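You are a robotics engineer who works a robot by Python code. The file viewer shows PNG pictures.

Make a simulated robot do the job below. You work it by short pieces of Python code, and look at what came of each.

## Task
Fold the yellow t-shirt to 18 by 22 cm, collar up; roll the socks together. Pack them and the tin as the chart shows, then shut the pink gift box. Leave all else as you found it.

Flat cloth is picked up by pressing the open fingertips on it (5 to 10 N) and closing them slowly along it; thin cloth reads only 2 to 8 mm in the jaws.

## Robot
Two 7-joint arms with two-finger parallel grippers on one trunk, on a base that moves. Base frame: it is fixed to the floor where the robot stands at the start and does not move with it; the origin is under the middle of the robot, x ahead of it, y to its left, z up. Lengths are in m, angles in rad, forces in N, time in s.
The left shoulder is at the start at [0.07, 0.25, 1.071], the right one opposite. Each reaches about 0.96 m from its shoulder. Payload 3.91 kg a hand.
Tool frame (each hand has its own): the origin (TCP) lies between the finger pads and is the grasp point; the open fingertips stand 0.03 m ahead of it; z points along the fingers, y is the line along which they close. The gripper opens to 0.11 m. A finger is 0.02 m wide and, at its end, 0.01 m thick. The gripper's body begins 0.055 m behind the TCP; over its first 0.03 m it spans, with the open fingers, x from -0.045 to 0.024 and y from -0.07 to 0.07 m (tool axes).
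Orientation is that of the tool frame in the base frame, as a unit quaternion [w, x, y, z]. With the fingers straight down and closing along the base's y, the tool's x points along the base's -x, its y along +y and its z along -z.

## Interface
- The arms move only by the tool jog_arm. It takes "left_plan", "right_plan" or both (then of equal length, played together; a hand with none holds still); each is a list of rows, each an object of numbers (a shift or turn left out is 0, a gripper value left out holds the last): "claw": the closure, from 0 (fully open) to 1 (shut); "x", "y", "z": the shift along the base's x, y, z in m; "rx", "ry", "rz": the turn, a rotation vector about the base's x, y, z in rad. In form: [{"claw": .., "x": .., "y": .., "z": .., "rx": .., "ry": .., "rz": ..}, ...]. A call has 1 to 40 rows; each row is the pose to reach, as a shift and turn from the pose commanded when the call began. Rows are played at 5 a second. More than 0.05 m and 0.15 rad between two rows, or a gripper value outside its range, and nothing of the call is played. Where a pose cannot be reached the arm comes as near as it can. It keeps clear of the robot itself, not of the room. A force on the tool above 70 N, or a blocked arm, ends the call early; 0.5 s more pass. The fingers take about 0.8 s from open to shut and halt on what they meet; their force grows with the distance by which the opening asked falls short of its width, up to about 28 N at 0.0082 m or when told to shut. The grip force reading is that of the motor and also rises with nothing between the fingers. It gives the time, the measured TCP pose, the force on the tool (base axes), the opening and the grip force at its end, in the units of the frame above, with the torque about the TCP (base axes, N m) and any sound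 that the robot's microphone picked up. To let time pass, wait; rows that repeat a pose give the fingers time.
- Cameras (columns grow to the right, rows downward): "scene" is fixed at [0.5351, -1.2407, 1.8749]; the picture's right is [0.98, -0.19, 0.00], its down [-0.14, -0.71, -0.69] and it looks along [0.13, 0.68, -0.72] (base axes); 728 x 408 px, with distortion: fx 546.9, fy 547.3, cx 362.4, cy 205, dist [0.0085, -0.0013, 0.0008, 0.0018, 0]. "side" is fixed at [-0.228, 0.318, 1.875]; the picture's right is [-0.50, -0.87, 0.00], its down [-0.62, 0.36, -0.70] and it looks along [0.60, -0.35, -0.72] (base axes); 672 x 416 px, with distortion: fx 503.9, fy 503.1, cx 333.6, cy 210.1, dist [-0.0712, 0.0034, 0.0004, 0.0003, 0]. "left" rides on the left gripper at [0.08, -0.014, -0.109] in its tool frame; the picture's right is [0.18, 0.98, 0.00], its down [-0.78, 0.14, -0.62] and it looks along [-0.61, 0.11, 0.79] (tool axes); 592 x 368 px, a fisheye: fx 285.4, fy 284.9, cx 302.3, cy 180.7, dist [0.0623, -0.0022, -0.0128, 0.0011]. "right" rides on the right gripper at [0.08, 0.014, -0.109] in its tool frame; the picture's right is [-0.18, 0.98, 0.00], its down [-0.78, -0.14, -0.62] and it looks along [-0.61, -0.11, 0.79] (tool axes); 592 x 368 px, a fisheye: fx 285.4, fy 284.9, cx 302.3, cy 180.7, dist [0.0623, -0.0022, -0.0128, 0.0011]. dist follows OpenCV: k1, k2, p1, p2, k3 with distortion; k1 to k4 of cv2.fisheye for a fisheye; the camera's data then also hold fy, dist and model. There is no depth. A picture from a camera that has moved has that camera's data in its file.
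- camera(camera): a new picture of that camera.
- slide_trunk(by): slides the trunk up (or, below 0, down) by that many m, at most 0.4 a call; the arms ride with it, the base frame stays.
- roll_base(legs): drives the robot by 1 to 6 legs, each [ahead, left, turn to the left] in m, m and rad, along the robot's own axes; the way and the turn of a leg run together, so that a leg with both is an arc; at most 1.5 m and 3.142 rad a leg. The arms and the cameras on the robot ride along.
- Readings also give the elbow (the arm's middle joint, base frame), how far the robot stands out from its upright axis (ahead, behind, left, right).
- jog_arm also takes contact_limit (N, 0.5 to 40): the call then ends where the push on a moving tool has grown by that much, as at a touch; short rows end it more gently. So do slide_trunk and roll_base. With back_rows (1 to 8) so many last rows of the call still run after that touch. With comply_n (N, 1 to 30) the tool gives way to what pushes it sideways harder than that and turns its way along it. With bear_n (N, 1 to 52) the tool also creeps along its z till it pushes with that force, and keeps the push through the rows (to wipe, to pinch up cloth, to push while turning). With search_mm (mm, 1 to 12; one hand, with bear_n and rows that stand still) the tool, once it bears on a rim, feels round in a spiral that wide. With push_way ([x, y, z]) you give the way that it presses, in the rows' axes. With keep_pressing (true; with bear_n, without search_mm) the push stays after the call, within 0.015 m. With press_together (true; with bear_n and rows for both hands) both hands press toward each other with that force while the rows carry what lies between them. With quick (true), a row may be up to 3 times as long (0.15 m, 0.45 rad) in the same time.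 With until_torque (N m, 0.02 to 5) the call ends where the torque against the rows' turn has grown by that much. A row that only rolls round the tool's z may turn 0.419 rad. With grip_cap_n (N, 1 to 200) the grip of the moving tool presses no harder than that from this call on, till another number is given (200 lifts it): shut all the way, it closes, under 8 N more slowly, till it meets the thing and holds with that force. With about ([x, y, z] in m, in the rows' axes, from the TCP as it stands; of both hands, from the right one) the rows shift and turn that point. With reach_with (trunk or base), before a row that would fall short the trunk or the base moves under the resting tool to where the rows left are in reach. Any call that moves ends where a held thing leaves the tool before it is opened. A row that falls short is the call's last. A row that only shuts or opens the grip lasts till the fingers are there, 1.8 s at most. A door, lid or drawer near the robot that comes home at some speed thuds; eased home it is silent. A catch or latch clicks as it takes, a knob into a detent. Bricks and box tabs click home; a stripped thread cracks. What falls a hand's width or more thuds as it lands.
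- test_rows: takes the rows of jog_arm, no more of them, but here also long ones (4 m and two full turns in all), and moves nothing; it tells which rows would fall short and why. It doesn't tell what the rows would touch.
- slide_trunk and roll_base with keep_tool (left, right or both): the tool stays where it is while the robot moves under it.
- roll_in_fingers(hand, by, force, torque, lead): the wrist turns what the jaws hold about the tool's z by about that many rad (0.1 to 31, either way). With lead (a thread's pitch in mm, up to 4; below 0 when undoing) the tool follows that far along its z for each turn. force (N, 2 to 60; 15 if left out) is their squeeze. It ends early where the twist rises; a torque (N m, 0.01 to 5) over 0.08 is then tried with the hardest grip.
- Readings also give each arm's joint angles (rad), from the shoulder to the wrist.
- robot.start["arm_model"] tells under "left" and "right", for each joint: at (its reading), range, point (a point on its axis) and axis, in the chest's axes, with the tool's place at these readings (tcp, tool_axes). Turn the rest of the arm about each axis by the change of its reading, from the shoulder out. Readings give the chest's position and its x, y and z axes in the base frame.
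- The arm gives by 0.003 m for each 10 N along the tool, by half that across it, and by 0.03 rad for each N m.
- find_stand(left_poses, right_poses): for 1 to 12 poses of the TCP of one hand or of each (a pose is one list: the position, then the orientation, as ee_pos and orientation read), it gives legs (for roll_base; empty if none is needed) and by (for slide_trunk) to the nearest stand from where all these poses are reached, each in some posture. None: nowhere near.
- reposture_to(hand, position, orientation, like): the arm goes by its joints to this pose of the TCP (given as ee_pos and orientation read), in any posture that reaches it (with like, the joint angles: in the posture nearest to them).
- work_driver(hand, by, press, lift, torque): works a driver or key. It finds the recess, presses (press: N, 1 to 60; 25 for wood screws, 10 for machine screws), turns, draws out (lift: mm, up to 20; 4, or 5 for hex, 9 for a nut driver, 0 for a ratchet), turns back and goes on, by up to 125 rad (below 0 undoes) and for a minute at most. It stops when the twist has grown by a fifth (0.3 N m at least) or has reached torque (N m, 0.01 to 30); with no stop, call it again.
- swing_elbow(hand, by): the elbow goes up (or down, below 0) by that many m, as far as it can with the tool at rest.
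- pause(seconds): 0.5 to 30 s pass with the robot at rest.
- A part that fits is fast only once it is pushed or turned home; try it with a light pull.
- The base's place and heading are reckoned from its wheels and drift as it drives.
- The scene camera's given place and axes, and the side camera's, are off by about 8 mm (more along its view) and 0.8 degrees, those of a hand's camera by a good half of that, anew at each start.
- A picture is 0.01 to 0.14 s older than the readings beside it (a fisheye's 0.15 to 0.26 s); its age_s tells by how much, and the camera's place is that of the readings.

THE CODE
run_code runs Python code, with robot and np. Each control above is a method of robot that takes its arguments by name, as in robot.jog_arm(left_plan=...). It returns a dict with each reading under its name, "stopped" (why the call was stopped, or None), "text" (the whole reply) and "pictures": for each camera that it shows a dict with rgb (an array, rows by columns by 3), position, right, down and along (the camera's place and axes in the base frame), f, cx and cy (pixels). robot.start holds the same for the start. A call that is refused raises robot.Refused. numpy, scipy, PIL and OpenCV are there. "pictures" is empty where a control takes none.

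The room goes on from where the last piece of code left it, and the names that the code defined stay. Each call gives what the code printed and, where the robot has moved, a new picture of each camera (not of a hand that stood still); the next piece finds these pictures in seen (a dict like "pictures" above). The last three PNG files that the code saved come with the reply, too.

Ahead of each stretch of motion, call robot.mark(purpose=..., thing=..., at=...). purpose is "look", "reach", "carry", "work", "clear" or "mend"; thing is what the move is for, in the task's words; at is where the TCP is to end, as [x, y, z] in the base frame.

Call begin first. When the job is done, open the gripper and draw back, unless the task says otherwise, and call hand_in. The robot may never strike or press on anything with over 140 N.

Request:
begin()

```text
The code runs in /workdir/runs/start0.
time_s: 0.0
left_ee_pos: [0.6217, 0.2534, 0.9709]
left_orientation: [0.0, 0.004, 1.0, 0.0]
left_contact_force: [0.0, 0.0, 0.0]
left_torque: [0.0, 0.0, 0.0]
left_width: 0.11
left_gripper_force: 0.1
left_joint angles: [1.726, 0.787, -1.555, 1.637, 1.686, -1.686, 0.85]
left_elbow: [0.3629, 0.5191, 1.117]
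right_ee_pos: [0.3858, -0.5469, 0.922]
right_orientation: [-0.002, -0.001, 1.0, 0.0]
right_contact_force: [0.0, 0.0, 0.0]
right_torque: [0.0, 0.0, 0.0]
right_width: 0.11
right_gripper_force: 0.1
right_joint angles: [0.796, 1.794, -0.794, 2.054, 1.716, -1.511, 0.318]
right_elbow: [0.0261, -0.6431, 1.133]
trunk travel left (down, up): [-0.506, 0.434]
robot x, y, heading: [-0.0014, -0.0007, -0.004]
stands out: [0.68, 0.29, 0.59, 0.72]
chest position: [0.0033, -0.0009, 1.0705]
chest axes: [[1.0, 0.0001, -0.0029], [-0.0001, 1.0, 0.0009], [0.0029, -0.0009, 1.0]]
at 0 s; pictures: scene, right, left, side
```

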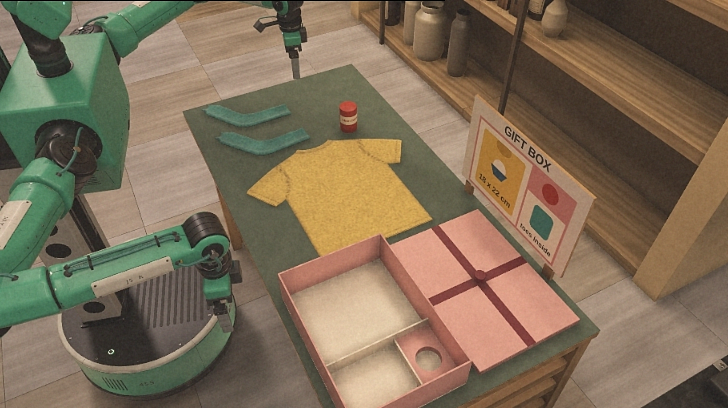

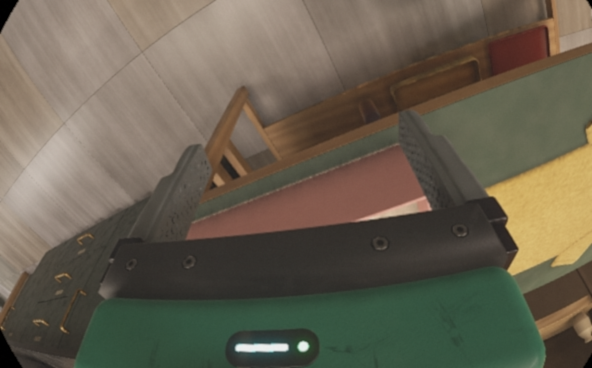

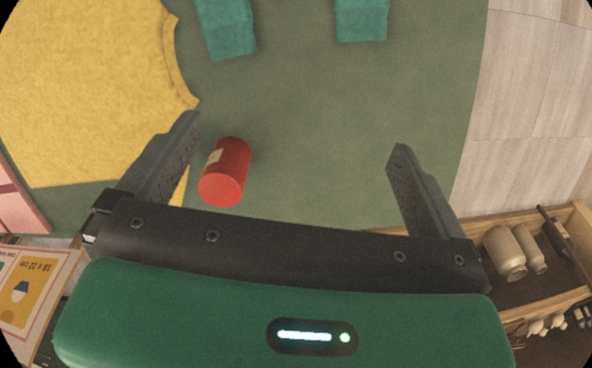

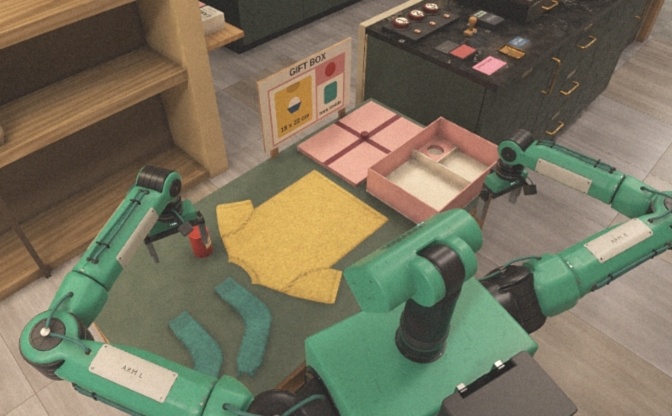

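```python
import cv2, json
from PIL import Image
st=robot.start
print(st.keys())
for k,v in st['pictures'].items():
    print(k,{a:(b if a!='rgb' else b.shape) for a,b in v.items()})
print(st['arm_model'])
def save(img,name,s=1,crop=None):
    im=img
    if crop: im=img[crop[1]:crop[3],crop[0]:crop[2]]
    im=cv2.resize(im,None,fx=s,fy=s,interpolation=cv2.INTER_CUBIC)
    Image.fromarray(im).save(name)
P=st['pictures']
save(P['scene']['rgb'],'a.png',2.5)
save(P['side']['rgb'],'b.png',2.5)
save(P['scene']['rgb'],'c.png',6,(450,85,610,285))
```

```text
dict_keys(['stopped', 'text', 'time_s', 'left_ee_pos', 'left_orientation', 'left_contact_force', 'left_torque', 'left_width', 'left_gripper_force', 'left_joint angles', 'left_elbow', 'right_ee_pos', 'right_orientation', 'right_contact_force', 'right_torque', 'right_width', 'right_gripper_force', 'right_joint angles', 'right_elbow', 'trunk travel left (down, up)', 'robot x, y, heading', 'stands out', 'chest position', 'chest axes', 'pictures', 'arm_model'])
scene {'position': array([ 0.5351, -1.2407,  1.8749]), 'right': array([ 0.9813, -0.1925,  0.    ]), 'down': array([-0.1393, -0.7104, -0.6899]), 'along': array([ 0.1328,  0.677 , -0.7239]), 'f': 546.9, 'cx': 362.4, 'cy': 205.0, 'fy': 547.3, 'dist': array([ 0.0085, -0.0013,  0.0008,  0.0018,  0.    ]), 'model': 'radial', 'age_s': 0.122, 'rgb': (408, 728, 3)}
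right {'position': array([ 0.306 , -0.5325,  1.0314]), 'right': array([ 0.1753,  0.9845, -0.0017]), 'down': array([ 0.7779, -0.1375,  0.6132]), 'along': array([ 0.6035, -0.1088, -0.7899]), 'f': 285.4, 'cx': 302.3, 'cy': 180.7, 'fy': 284.9, 'dist': array([ 0.0623, -0.0022, -0.0128,  0.0011]), 'model': 'fisheye', 'age_s': 0.184, 'rgb': (368, 592, 3)}
left {'position': array([0.5416, 0.2387, 1.0804]), 'right': array([-0.172 ,  0.985 , -0.0015]), 'down': array([0.776 , 0.1365, 0.6157]), 'along': array([ 0.6068,  0.1048, -0.7879]), 'f': 285.4, 'cx': 302.3, 'cy': 180.7, 'fy': 284.9, 'dist': array([ 0.0623, -0.0022, -0.0128,  0.0011]), 'model': 'fisheye', 'age_s': 0.22, 'rgb': (368, 592, 3)}
side {'position': array([-0.228,  0.318,  1.875]), 'right': array([-0.5017, -0.8651,  0.    ]), 'down': array([-0.6191,  0.359 , -0.6985]), 'along': array([ 0.6042, -0.3504, -0.7156]), 'f': 503.9, 'cx': 333.6, 'cy': 210.1, 'fy': 503.1, 'dist': array([-0.0712,  0.0034,  0.0004,  0.0003,  0.    ]), 'model': 'radial', 'age_s': 0.098, 'rgb': (416, 672, 3)}
{'left': {'at': [1.72543, 0.78732, -1.55422, 1.63694, 1.68686, -1.68634, 0.85067], 'range': [[-1.15192, 2.96706], [-0.40143, 2.56563], [-2.56563, 2.56563], [0.03491, 2.51327], [-2.86234, 2.86234], [-2.00713, 2.00713], [-3.00197, 3.00197]], 'point': [[0.0668, 0.1753, 0.0004], [0.0668, 0.2509, 0.0003], [0.1505, 0.3359, 0.0135], [0.3596, 0.5202, 0.0469], [0.4513, 0.4445, 0.0636], [0.6147, 0.2556, 0.0939], [0.615, 0.2555, 0.0389]], 'axis': [[0.0, -1.0, 0.0009], [-0.1569, 0.0008, 0.9876], [-0.697, -0.7085, -0.1101], [0.1684, -0.0125, -0.9856], [-0.6493, 0.7509, -0.1205], [-0.7561, -0.6544, -0.0034], [-0.0061, 0.0017, 1.0]], 'slides': [False, False, False, False, False, False, False], 'tcp': [0.6158, 0.2552, -0.0961], 'tool_axes': [[-1.0, 0.0067, -0.0061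], [0.0067, 1.0, -0.0017], [0.0061, -0.0017, -1.0]]}, 'right': {'at': [0.79604, 1.79437, -0.79465, 2.05495, 1.71479, -1.51198, 0.31748], 'range': [[-1.15192, 2.96706], [-0.40143, 2.56563], [-2.56563, 2.56563], [0.03491, 2.51327], [-2.86234, 2.86234], [-2.00713, 2.00713], [-3.00197, 3.00197]], 'point': [[0.0668, -0.1735, 0.0007], [0.0668, -0.2491, 0.0007], [0.0478, -0.3661, 0.0194], [0.023, -0.6422, 0.0633], [0.1416, -0.6238, 0.0594], [0.3801, -0.5449, 0.045], [0.3802, -0.5449, -0.01]], 'axis': [[0.0, -1.0, 0.0009], [-0.6974, -0.0006, -0.7167], [-0.1589, -0.975, 0.1555], [0.008, 0.1562, 0.9877], [0.9477, 0.3138, -0.0573], [0.3145, -0.9493, 0.0022], [0.0021, -0.0016, -1.0]], 'slides': [False, False, False, False, False, False, False], 'tcp': [0.3805, -0.5452, -0.145], 'tool_axes': [[-1.0, -0.0024, -0.0021], [-0.0024, 1.0, -0.0016], [0.0021, -0.0016, -1.0]]}}
at 0 s; pictures: a.png, b.png, c.png
```

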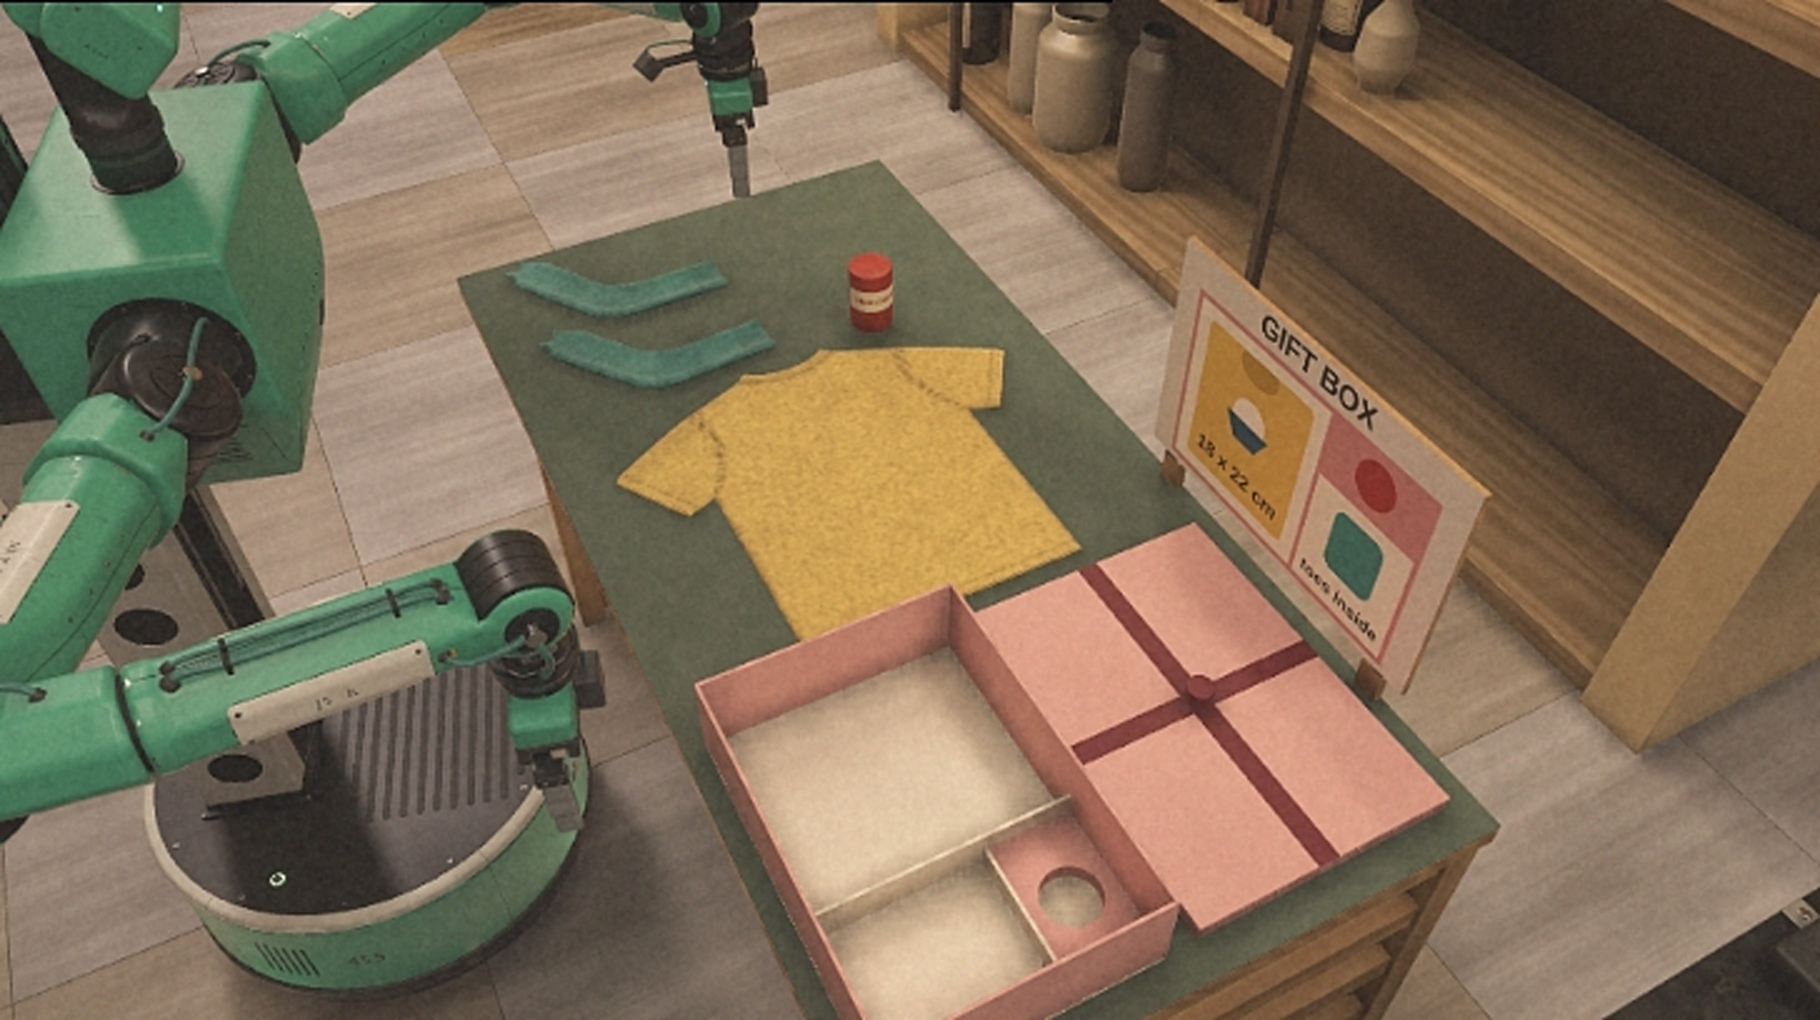

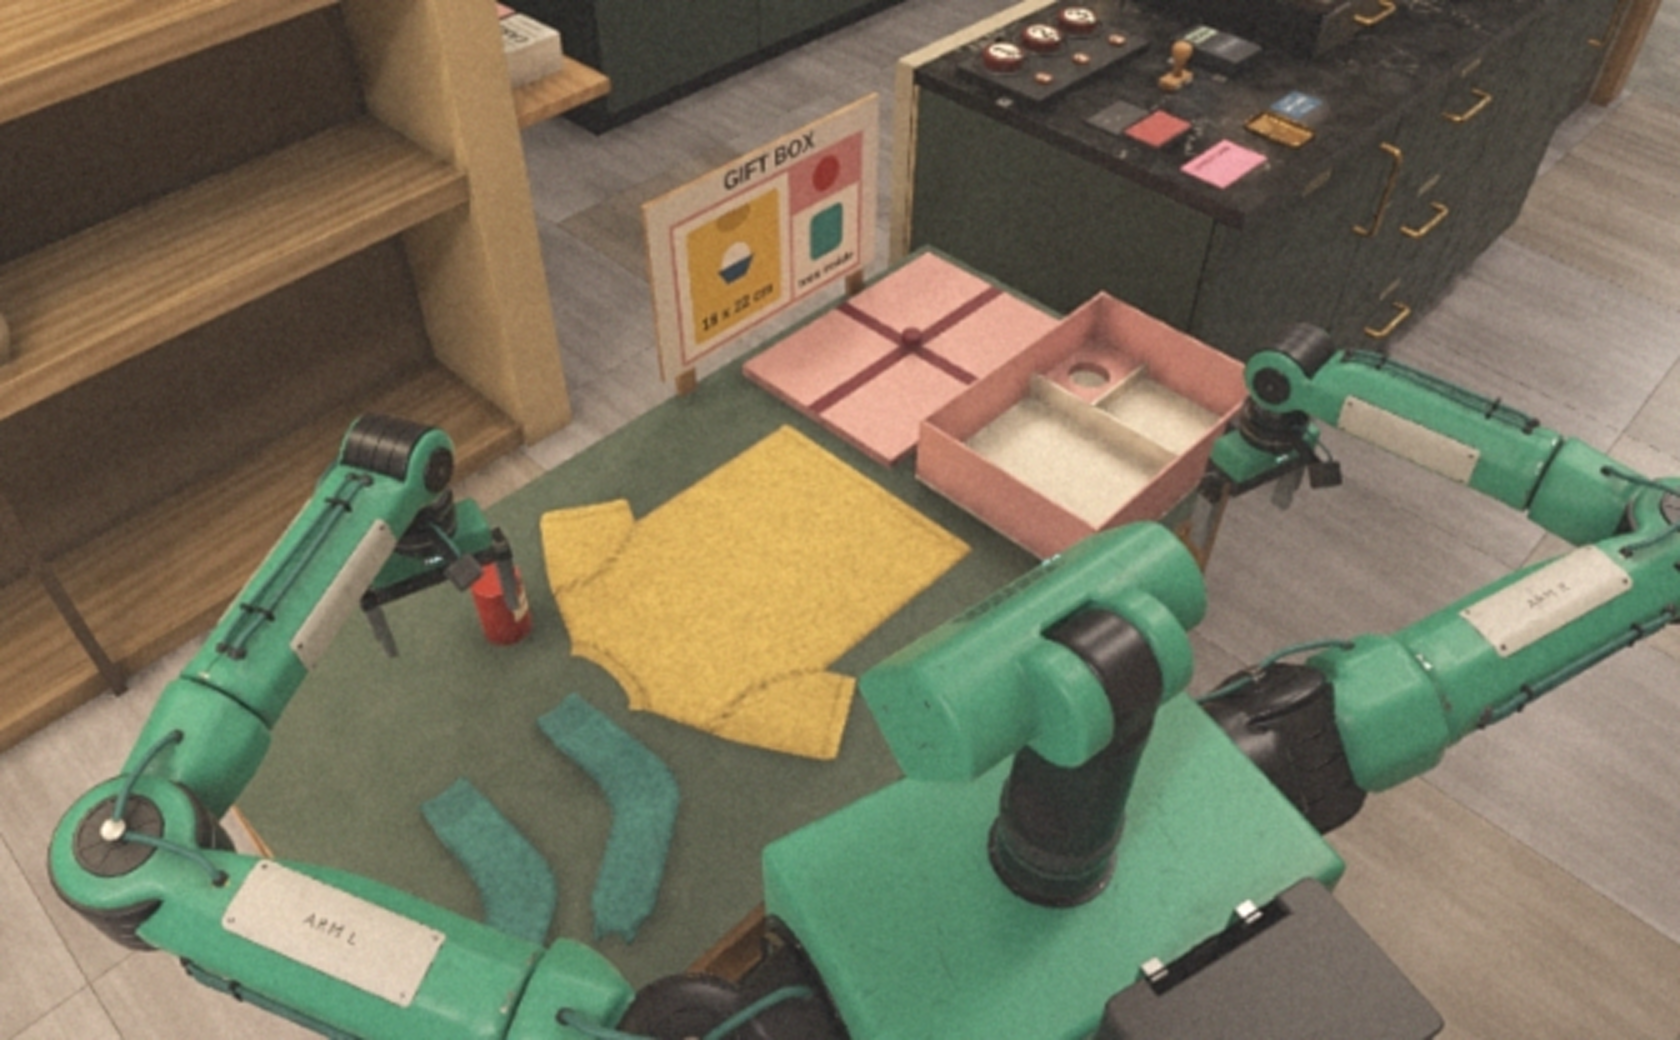

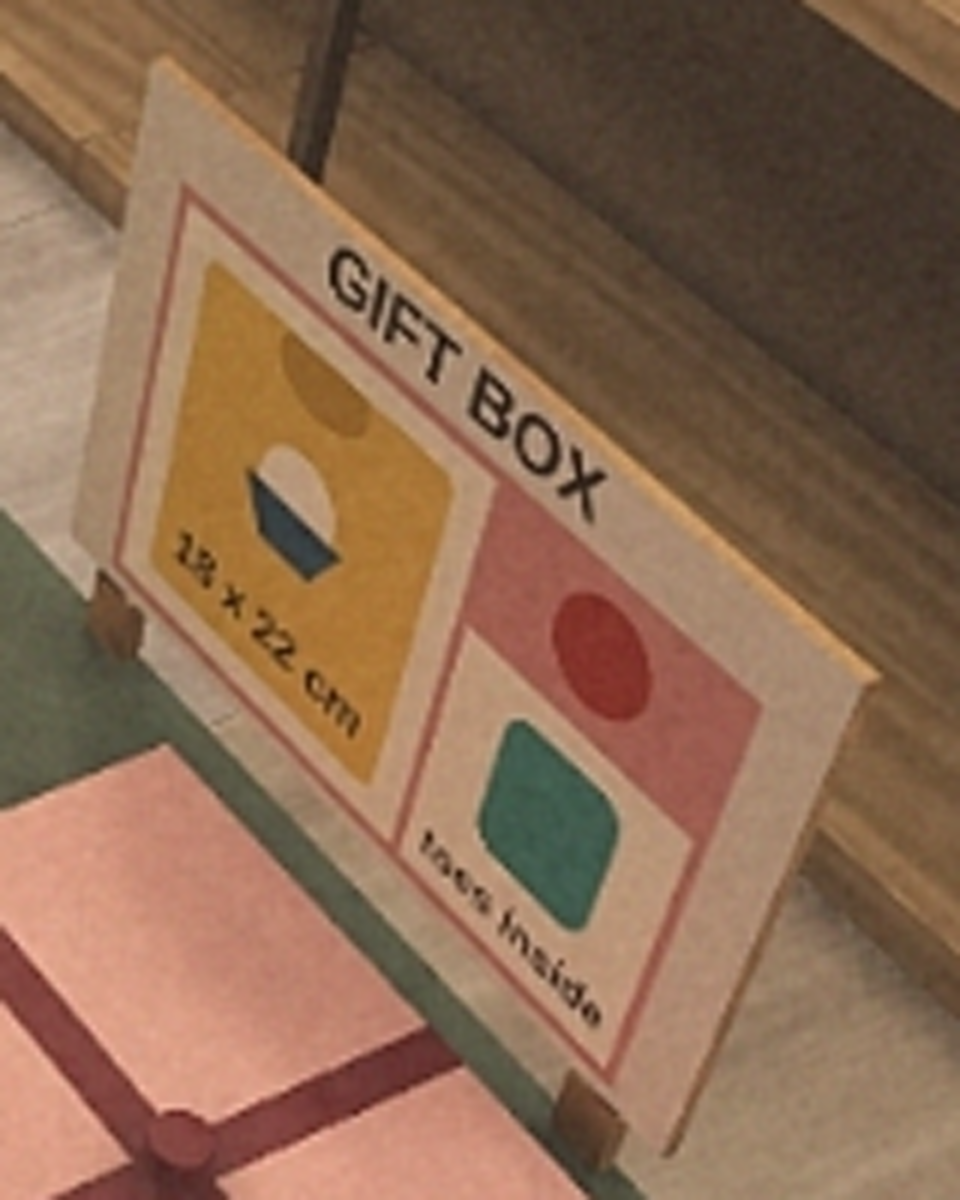

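```python
def ray(c,uv):
    uv=np.array(uv,float).reshape(-1,1,2)
    K=np.array([[c['f'],0,c['cx']],[0,c.get('fy',c['f']),c['cy']],[0,0,1.]])
    if c.get('model')=='fisheye':
        n=cv2.fisheye.undistortPoints(uv,K,np.array(c['dist'],float))
    else:
        n=cv2.undistortPoints(uv,K,np.array(c['dist'],float))
    n=n.reshape(-1,2)
    d=n[:,:1]*c['right']+n[:,1:]*c['down']+c['along']
    return d/np.linalg.norm(d,axis=1,keepdims=True)
def onz(c,uv,z):
    d=ray(c,uv); t=(z-c['position'][2])/d[:,2]
    r=c['position']+d*t[:,None]
    return r[0] if len(r)==1 else r
def proj(c,X):
    X=np.array(X,float).reshape(-1,3)-c['position']
    p=np.stack([X@c['right'],X@c['down'],X@c['along']],1)
    K=np.array([[c['f'],0,c['cx']],[0,c.get('fy',c['f']),c['cy']],[0,0,1.]])
    if c.get('model')=='fisheye':
        r=np.hypot(p[:,0],p[:,1])+1e-12; th=np.arctan2(r,p[:,2]); k=c['dist']
        td=th*(1+k[0]*th**2+k[1]*th**4+k[2]*th**6+k[3]*th**8)
        u=np.stack([K[0,0]*td*p[:,0]/r+K[0,2],K[1,1]*td*p[:,1]/r+K[1,2]],1)
        u[th>1.45]=-1e4
        return u
    a=p[:,0]/p[:,2]; b=p[:,1]/p[:,2]; k1,k2,p1,p2,k3=c['dist']; r2=a*a+b*b
    g=1+k1*r2+k2*r2**2+k3*r2**3
    return np.stack([K[0,0]*(a*g+2*p1*a*b+p2*(r2+2*a*a))+K[0,2],K[1,1]*(b*g+p1*(r2+2*b*b)+2*p2*a*b)+K[1,2]],1)
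def tri(obs):
    A=np.zeros((3,3));b=np.zeros(3)
    for c,uv in obs:
        d=ray(c,uv)[0];M=np.eye(3)-np.outer(d,d);A+=M;b+=M@c['position']
    X=np.linalg.solve(A,b)
    e=[np.linalg.norm(np.cross(X-c['position'],ray(c,uv)[0])) for c,uv in obs]
    return X,np.round(e,4)
def grab(name,n=8):
    ims=[];
    for i in range(n):
        r=robot.camera(camera=name); c=r['pictures'][name]; ims.append(c['rgb'].astype(float))
    c=dict(c); c['rgb']=np.clip(np.mean(ims,0),0,255).astype(np.uint8); return c
C0={k:grab(k,10) for k in ['scene','side','left','right']}
np.set_printoptions(precision=4,suppress=True,linewidth=160)
def zoom(c,name,crop,s,step=10):
    im=c['rgb'][crop[1]:crop[3],crop[0]:crop[2]]
    im=cv2.resize(im,None,fx=s,fy=s,interpolation=cv2.INTER_CUBIC).copy()
    for u in range((crop[0]//step+1)*step,crop[2],step):
        x=int((u-crop[0]+0.5)*s); cv2.line(im,(x,0),(x,8),(255,255,255),1)
        if u%(2*step)==0: cv2.putText(im,str(u),(x-12,22),0,0.45,(255,255,255),1)
    for v in range((crop[1]//step+1)*step,crop[3],step):
        y=int((v-crop[1]+0.5)*s); cv2.line(im,(0,y),(8,y),(255,255,255),1)
        if v%(2*step)==0: cv2.putText(im,str(v),(10,y+5),0,0.45,(255,255,255),1)
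    Image.fromarray(im).save(name)
zoom(C0['scene'],'a.png',(170,50,470,270),5)
zoom(C0['side'],'b.png',(130,150,430,400),5)
zoom(C0['left'],'c.png',(0,0,592,368),2.5,20)
print(robot.camera(camera='scene')['text'])
```

```text
taken
at 0 s; pictures: a.png, b.png, c.png
```

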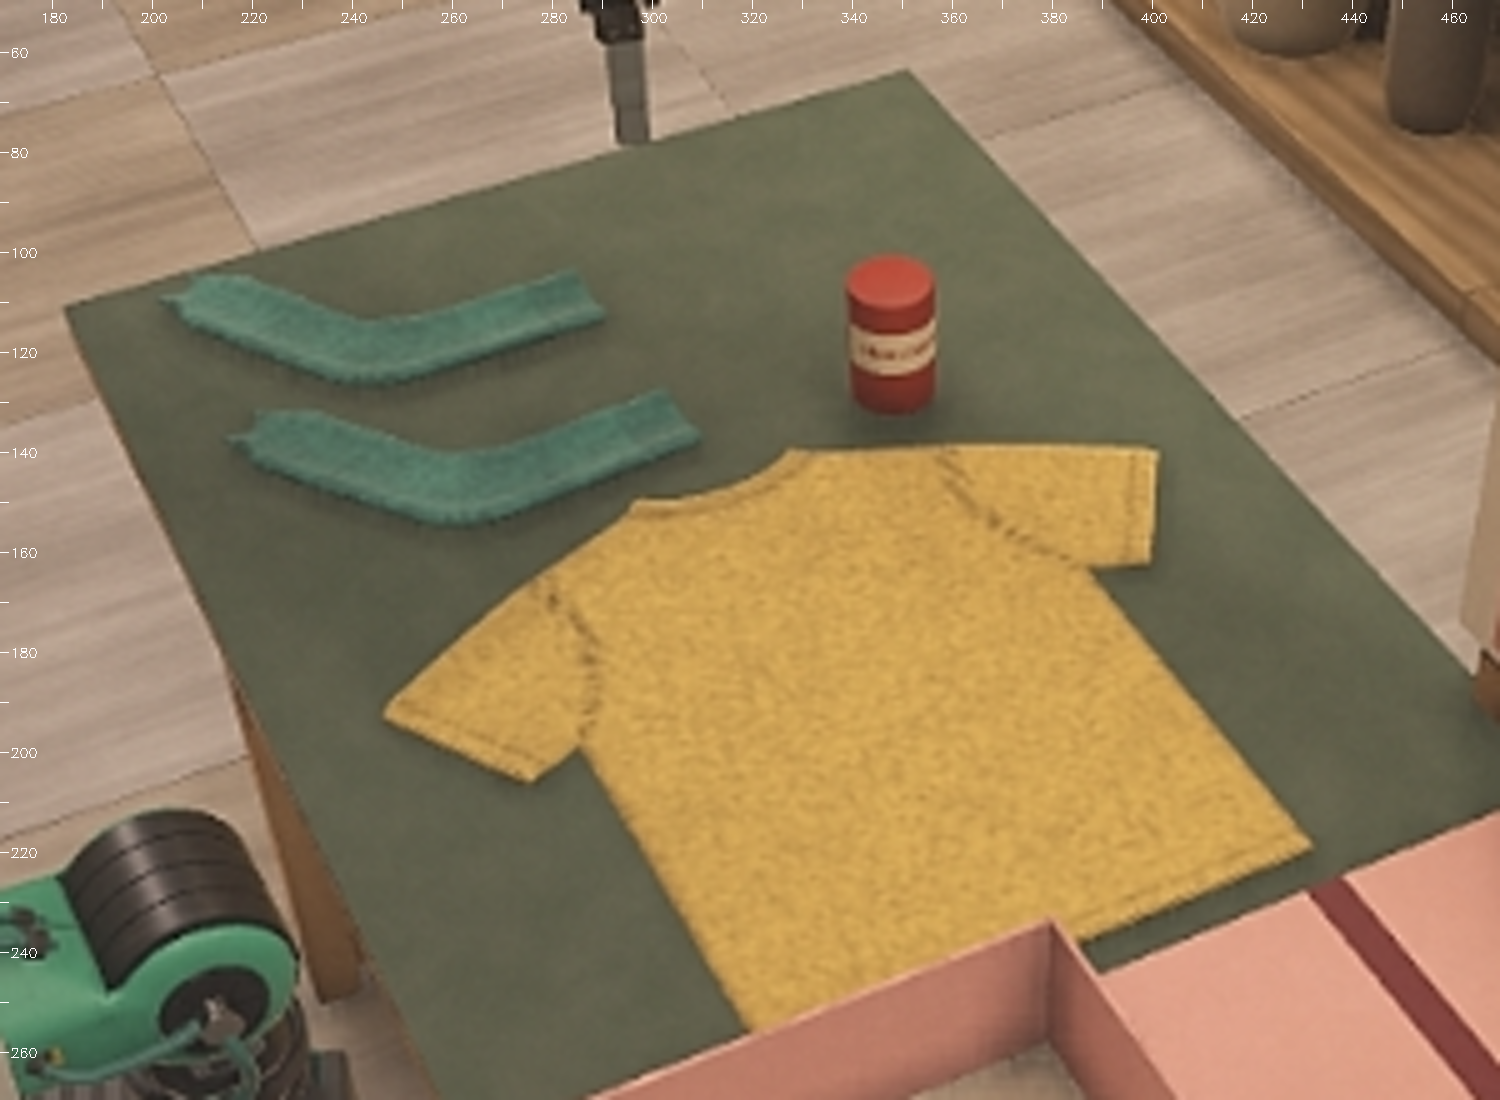

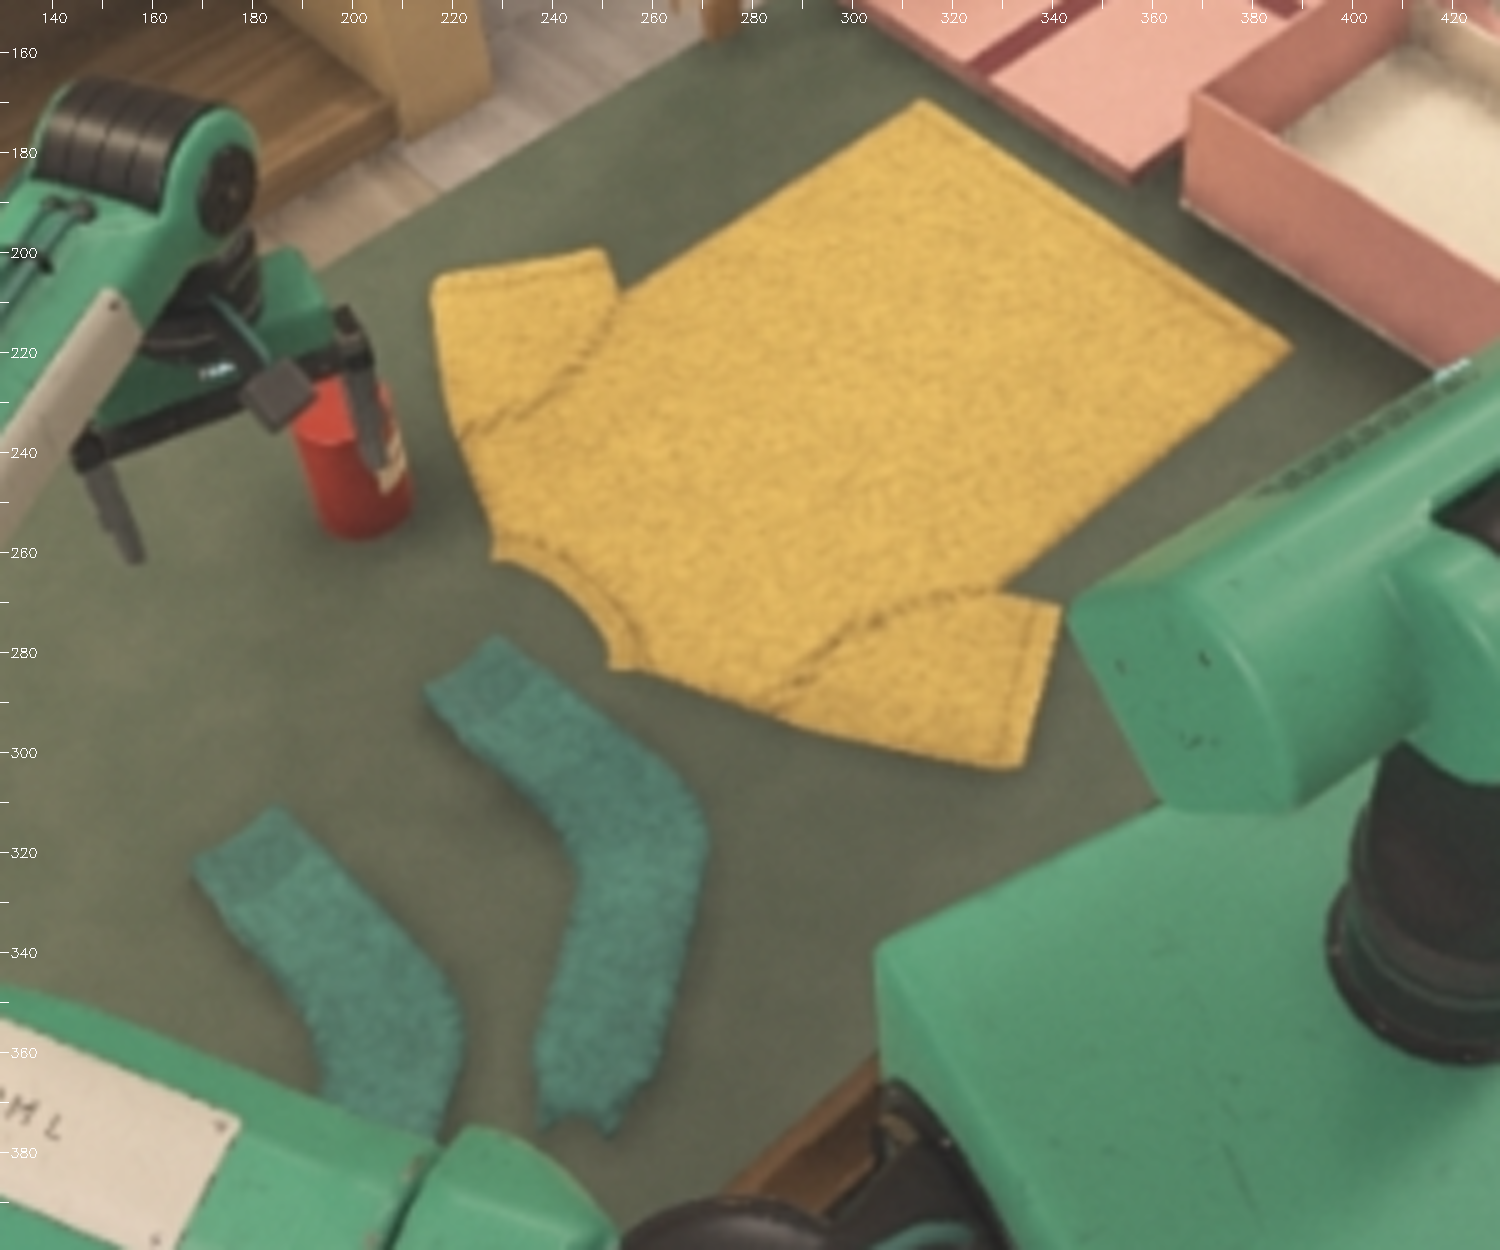

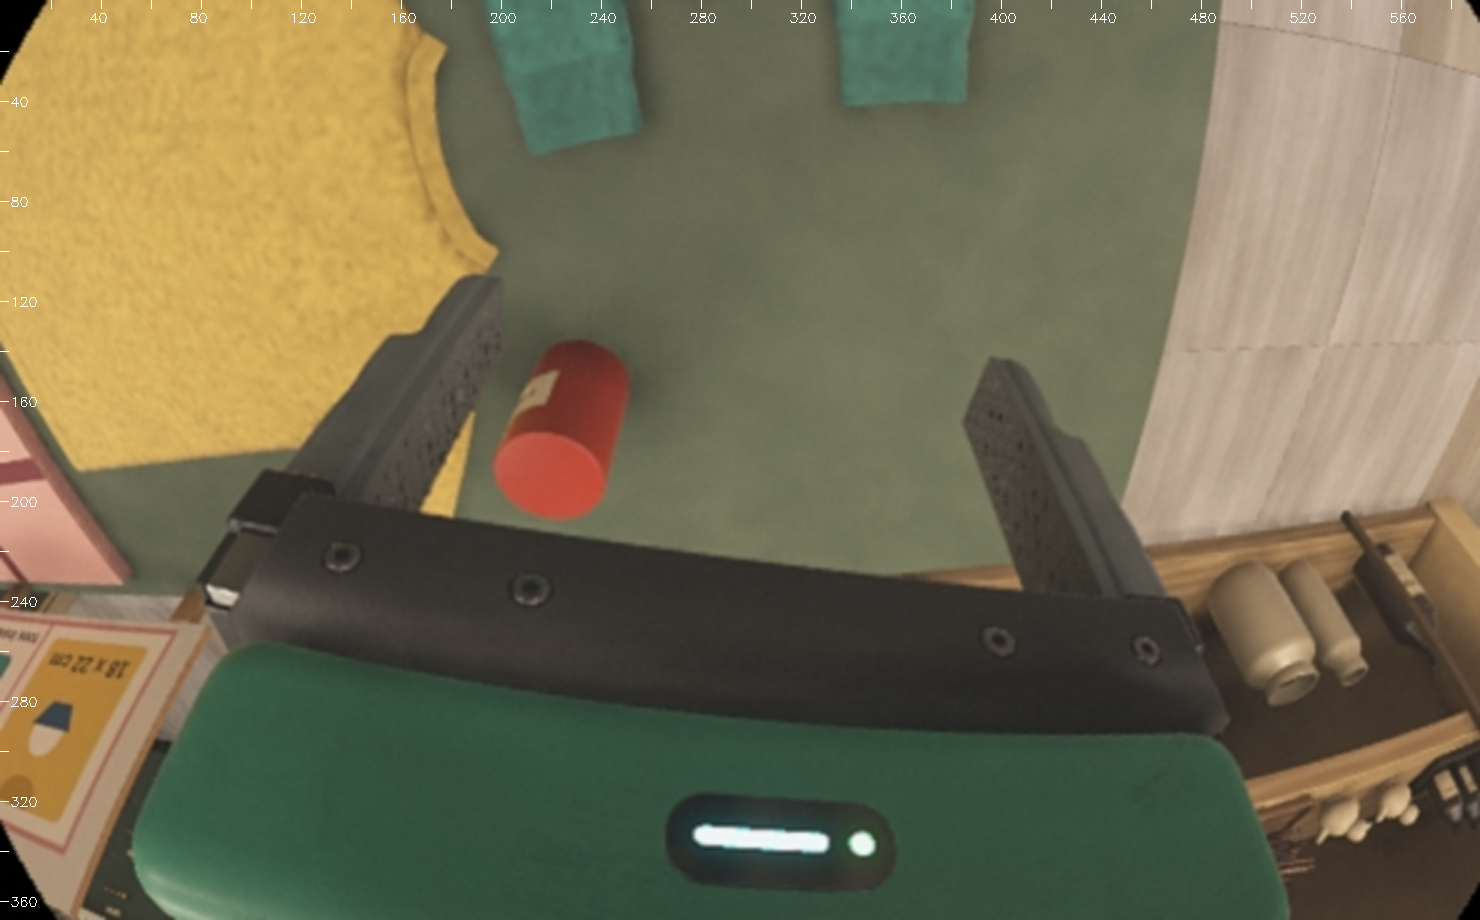

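```python
def Z(x,y,crop,s): return (crop[0]+x/s-0.5,crop[1]+y/s-0.5)
sc=lambda x,y:Z(x,y,(170,50),5); sd=lambda x,y:Z(x,y,(130,150),5); lf=lambda x,y:Z(x,y,(0,0),2.5)
pts={'hem_far':dict(scene=sc(1313,846),side=sd(922,98),left=lf(79,471)),
'sleeve_far_top':dict(scene=sc(1159,449),side=sd(430,279)),
'sleeve_far_bot':dict(scene=sc(1151,562),side=sd(602,247)),
'pit_far':dict(scene=sc(1088,568),side=sd(622,293)),
'collar_far':dict(scene=sc(790,448),side=sd(492,560),left=lf(499,251)),
'collar_near':dict(scene=sc(634,499),side=sd(610,669),left=lf(447,46)),
'sleeve_near_top':dict(scene=sc(383,713),side=sd(1023,767)),
'sleeve_near_bot':dict(scene=sc(532,783),side=sd(1062,605)),
'pit_near':dict(scene=sc(580,747),side=sd(997,589)),
'sockA_c1':dict(scene=sc(702,437),side=sd(498,633),left=lf(531,155)),
'sockA_c2':dict(scene=sc(665,390),side=sd(423,686),left=lf(641,131)),
'sockB_c1':dict(scene=sc(607,315),side=sd(277,803),left=lf(844,106)),
'sockB_c2':dict(scene=sc(574,270),side=sd(192,862),left=lf(965,101)),
'tin_top':dict(scene=sc(890,281),left=lf(549,476)),
}
for k,v in pts.items():
    print(k,*tri([(C0[c],uv) for c,uv in v.items()]))
zoom(C0['scene'],'a.png',(265,195,610,408),4.5)
zoom(C0['side'],'b.png',(280,85,520,240),6)
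zoom(C0['right'],'c.png',(0,0,592,368),2.5,20)
```

```text
hem_far [ 0.9225 -0.2736  0.7455] [0.0002 0.0042 0.0043]
sleeve_far_top [0.9238 0.0785 0.7487] [0.0039 0.0039]
sleeve_far_bot [ 0.893  -0.0272  0.7504] [0.0046 0.0046]
pit_far [ 0.8537 -0.0225  0.7468] [0.0034 0.0034]
collar_far [0.6926 0.1294 0.7461] [0.0052 0.005  0.0012]
collar_near [0.5897 0.101  0.7442] [0.0065 0.0053 0.0017]
sleeve_near_top [ 0.4222 -0.0643  0.745 ] [0.0041 0.0041]
sleeve_near_bot [ 0.5036 -0.1375  0.7455] [0.0048 0.0048]
pit_near [ 0.5331 -0.1122  0.7436] [0.0047 0.0047]
sockA_c1 [0.6385 0.1464 0.7506] [0.0059 0.0053 0.0012]
sockA_c2 [0.6209 0.1967 0.7539] [0.0068 0.0068 0.0023]
sockB_c1 [0.5927 0.2878 0.7508] [0.0069 0.0059 0.0019]
sockB_c2 [0.5767 0.3389 0.7547] [0.0081 0.0059 0.0026]
tin_top [0.7652 0.1779 0.8285] [0.0007 0.0007]
at 0 s; pictures: a.png, b.png, c.png
```

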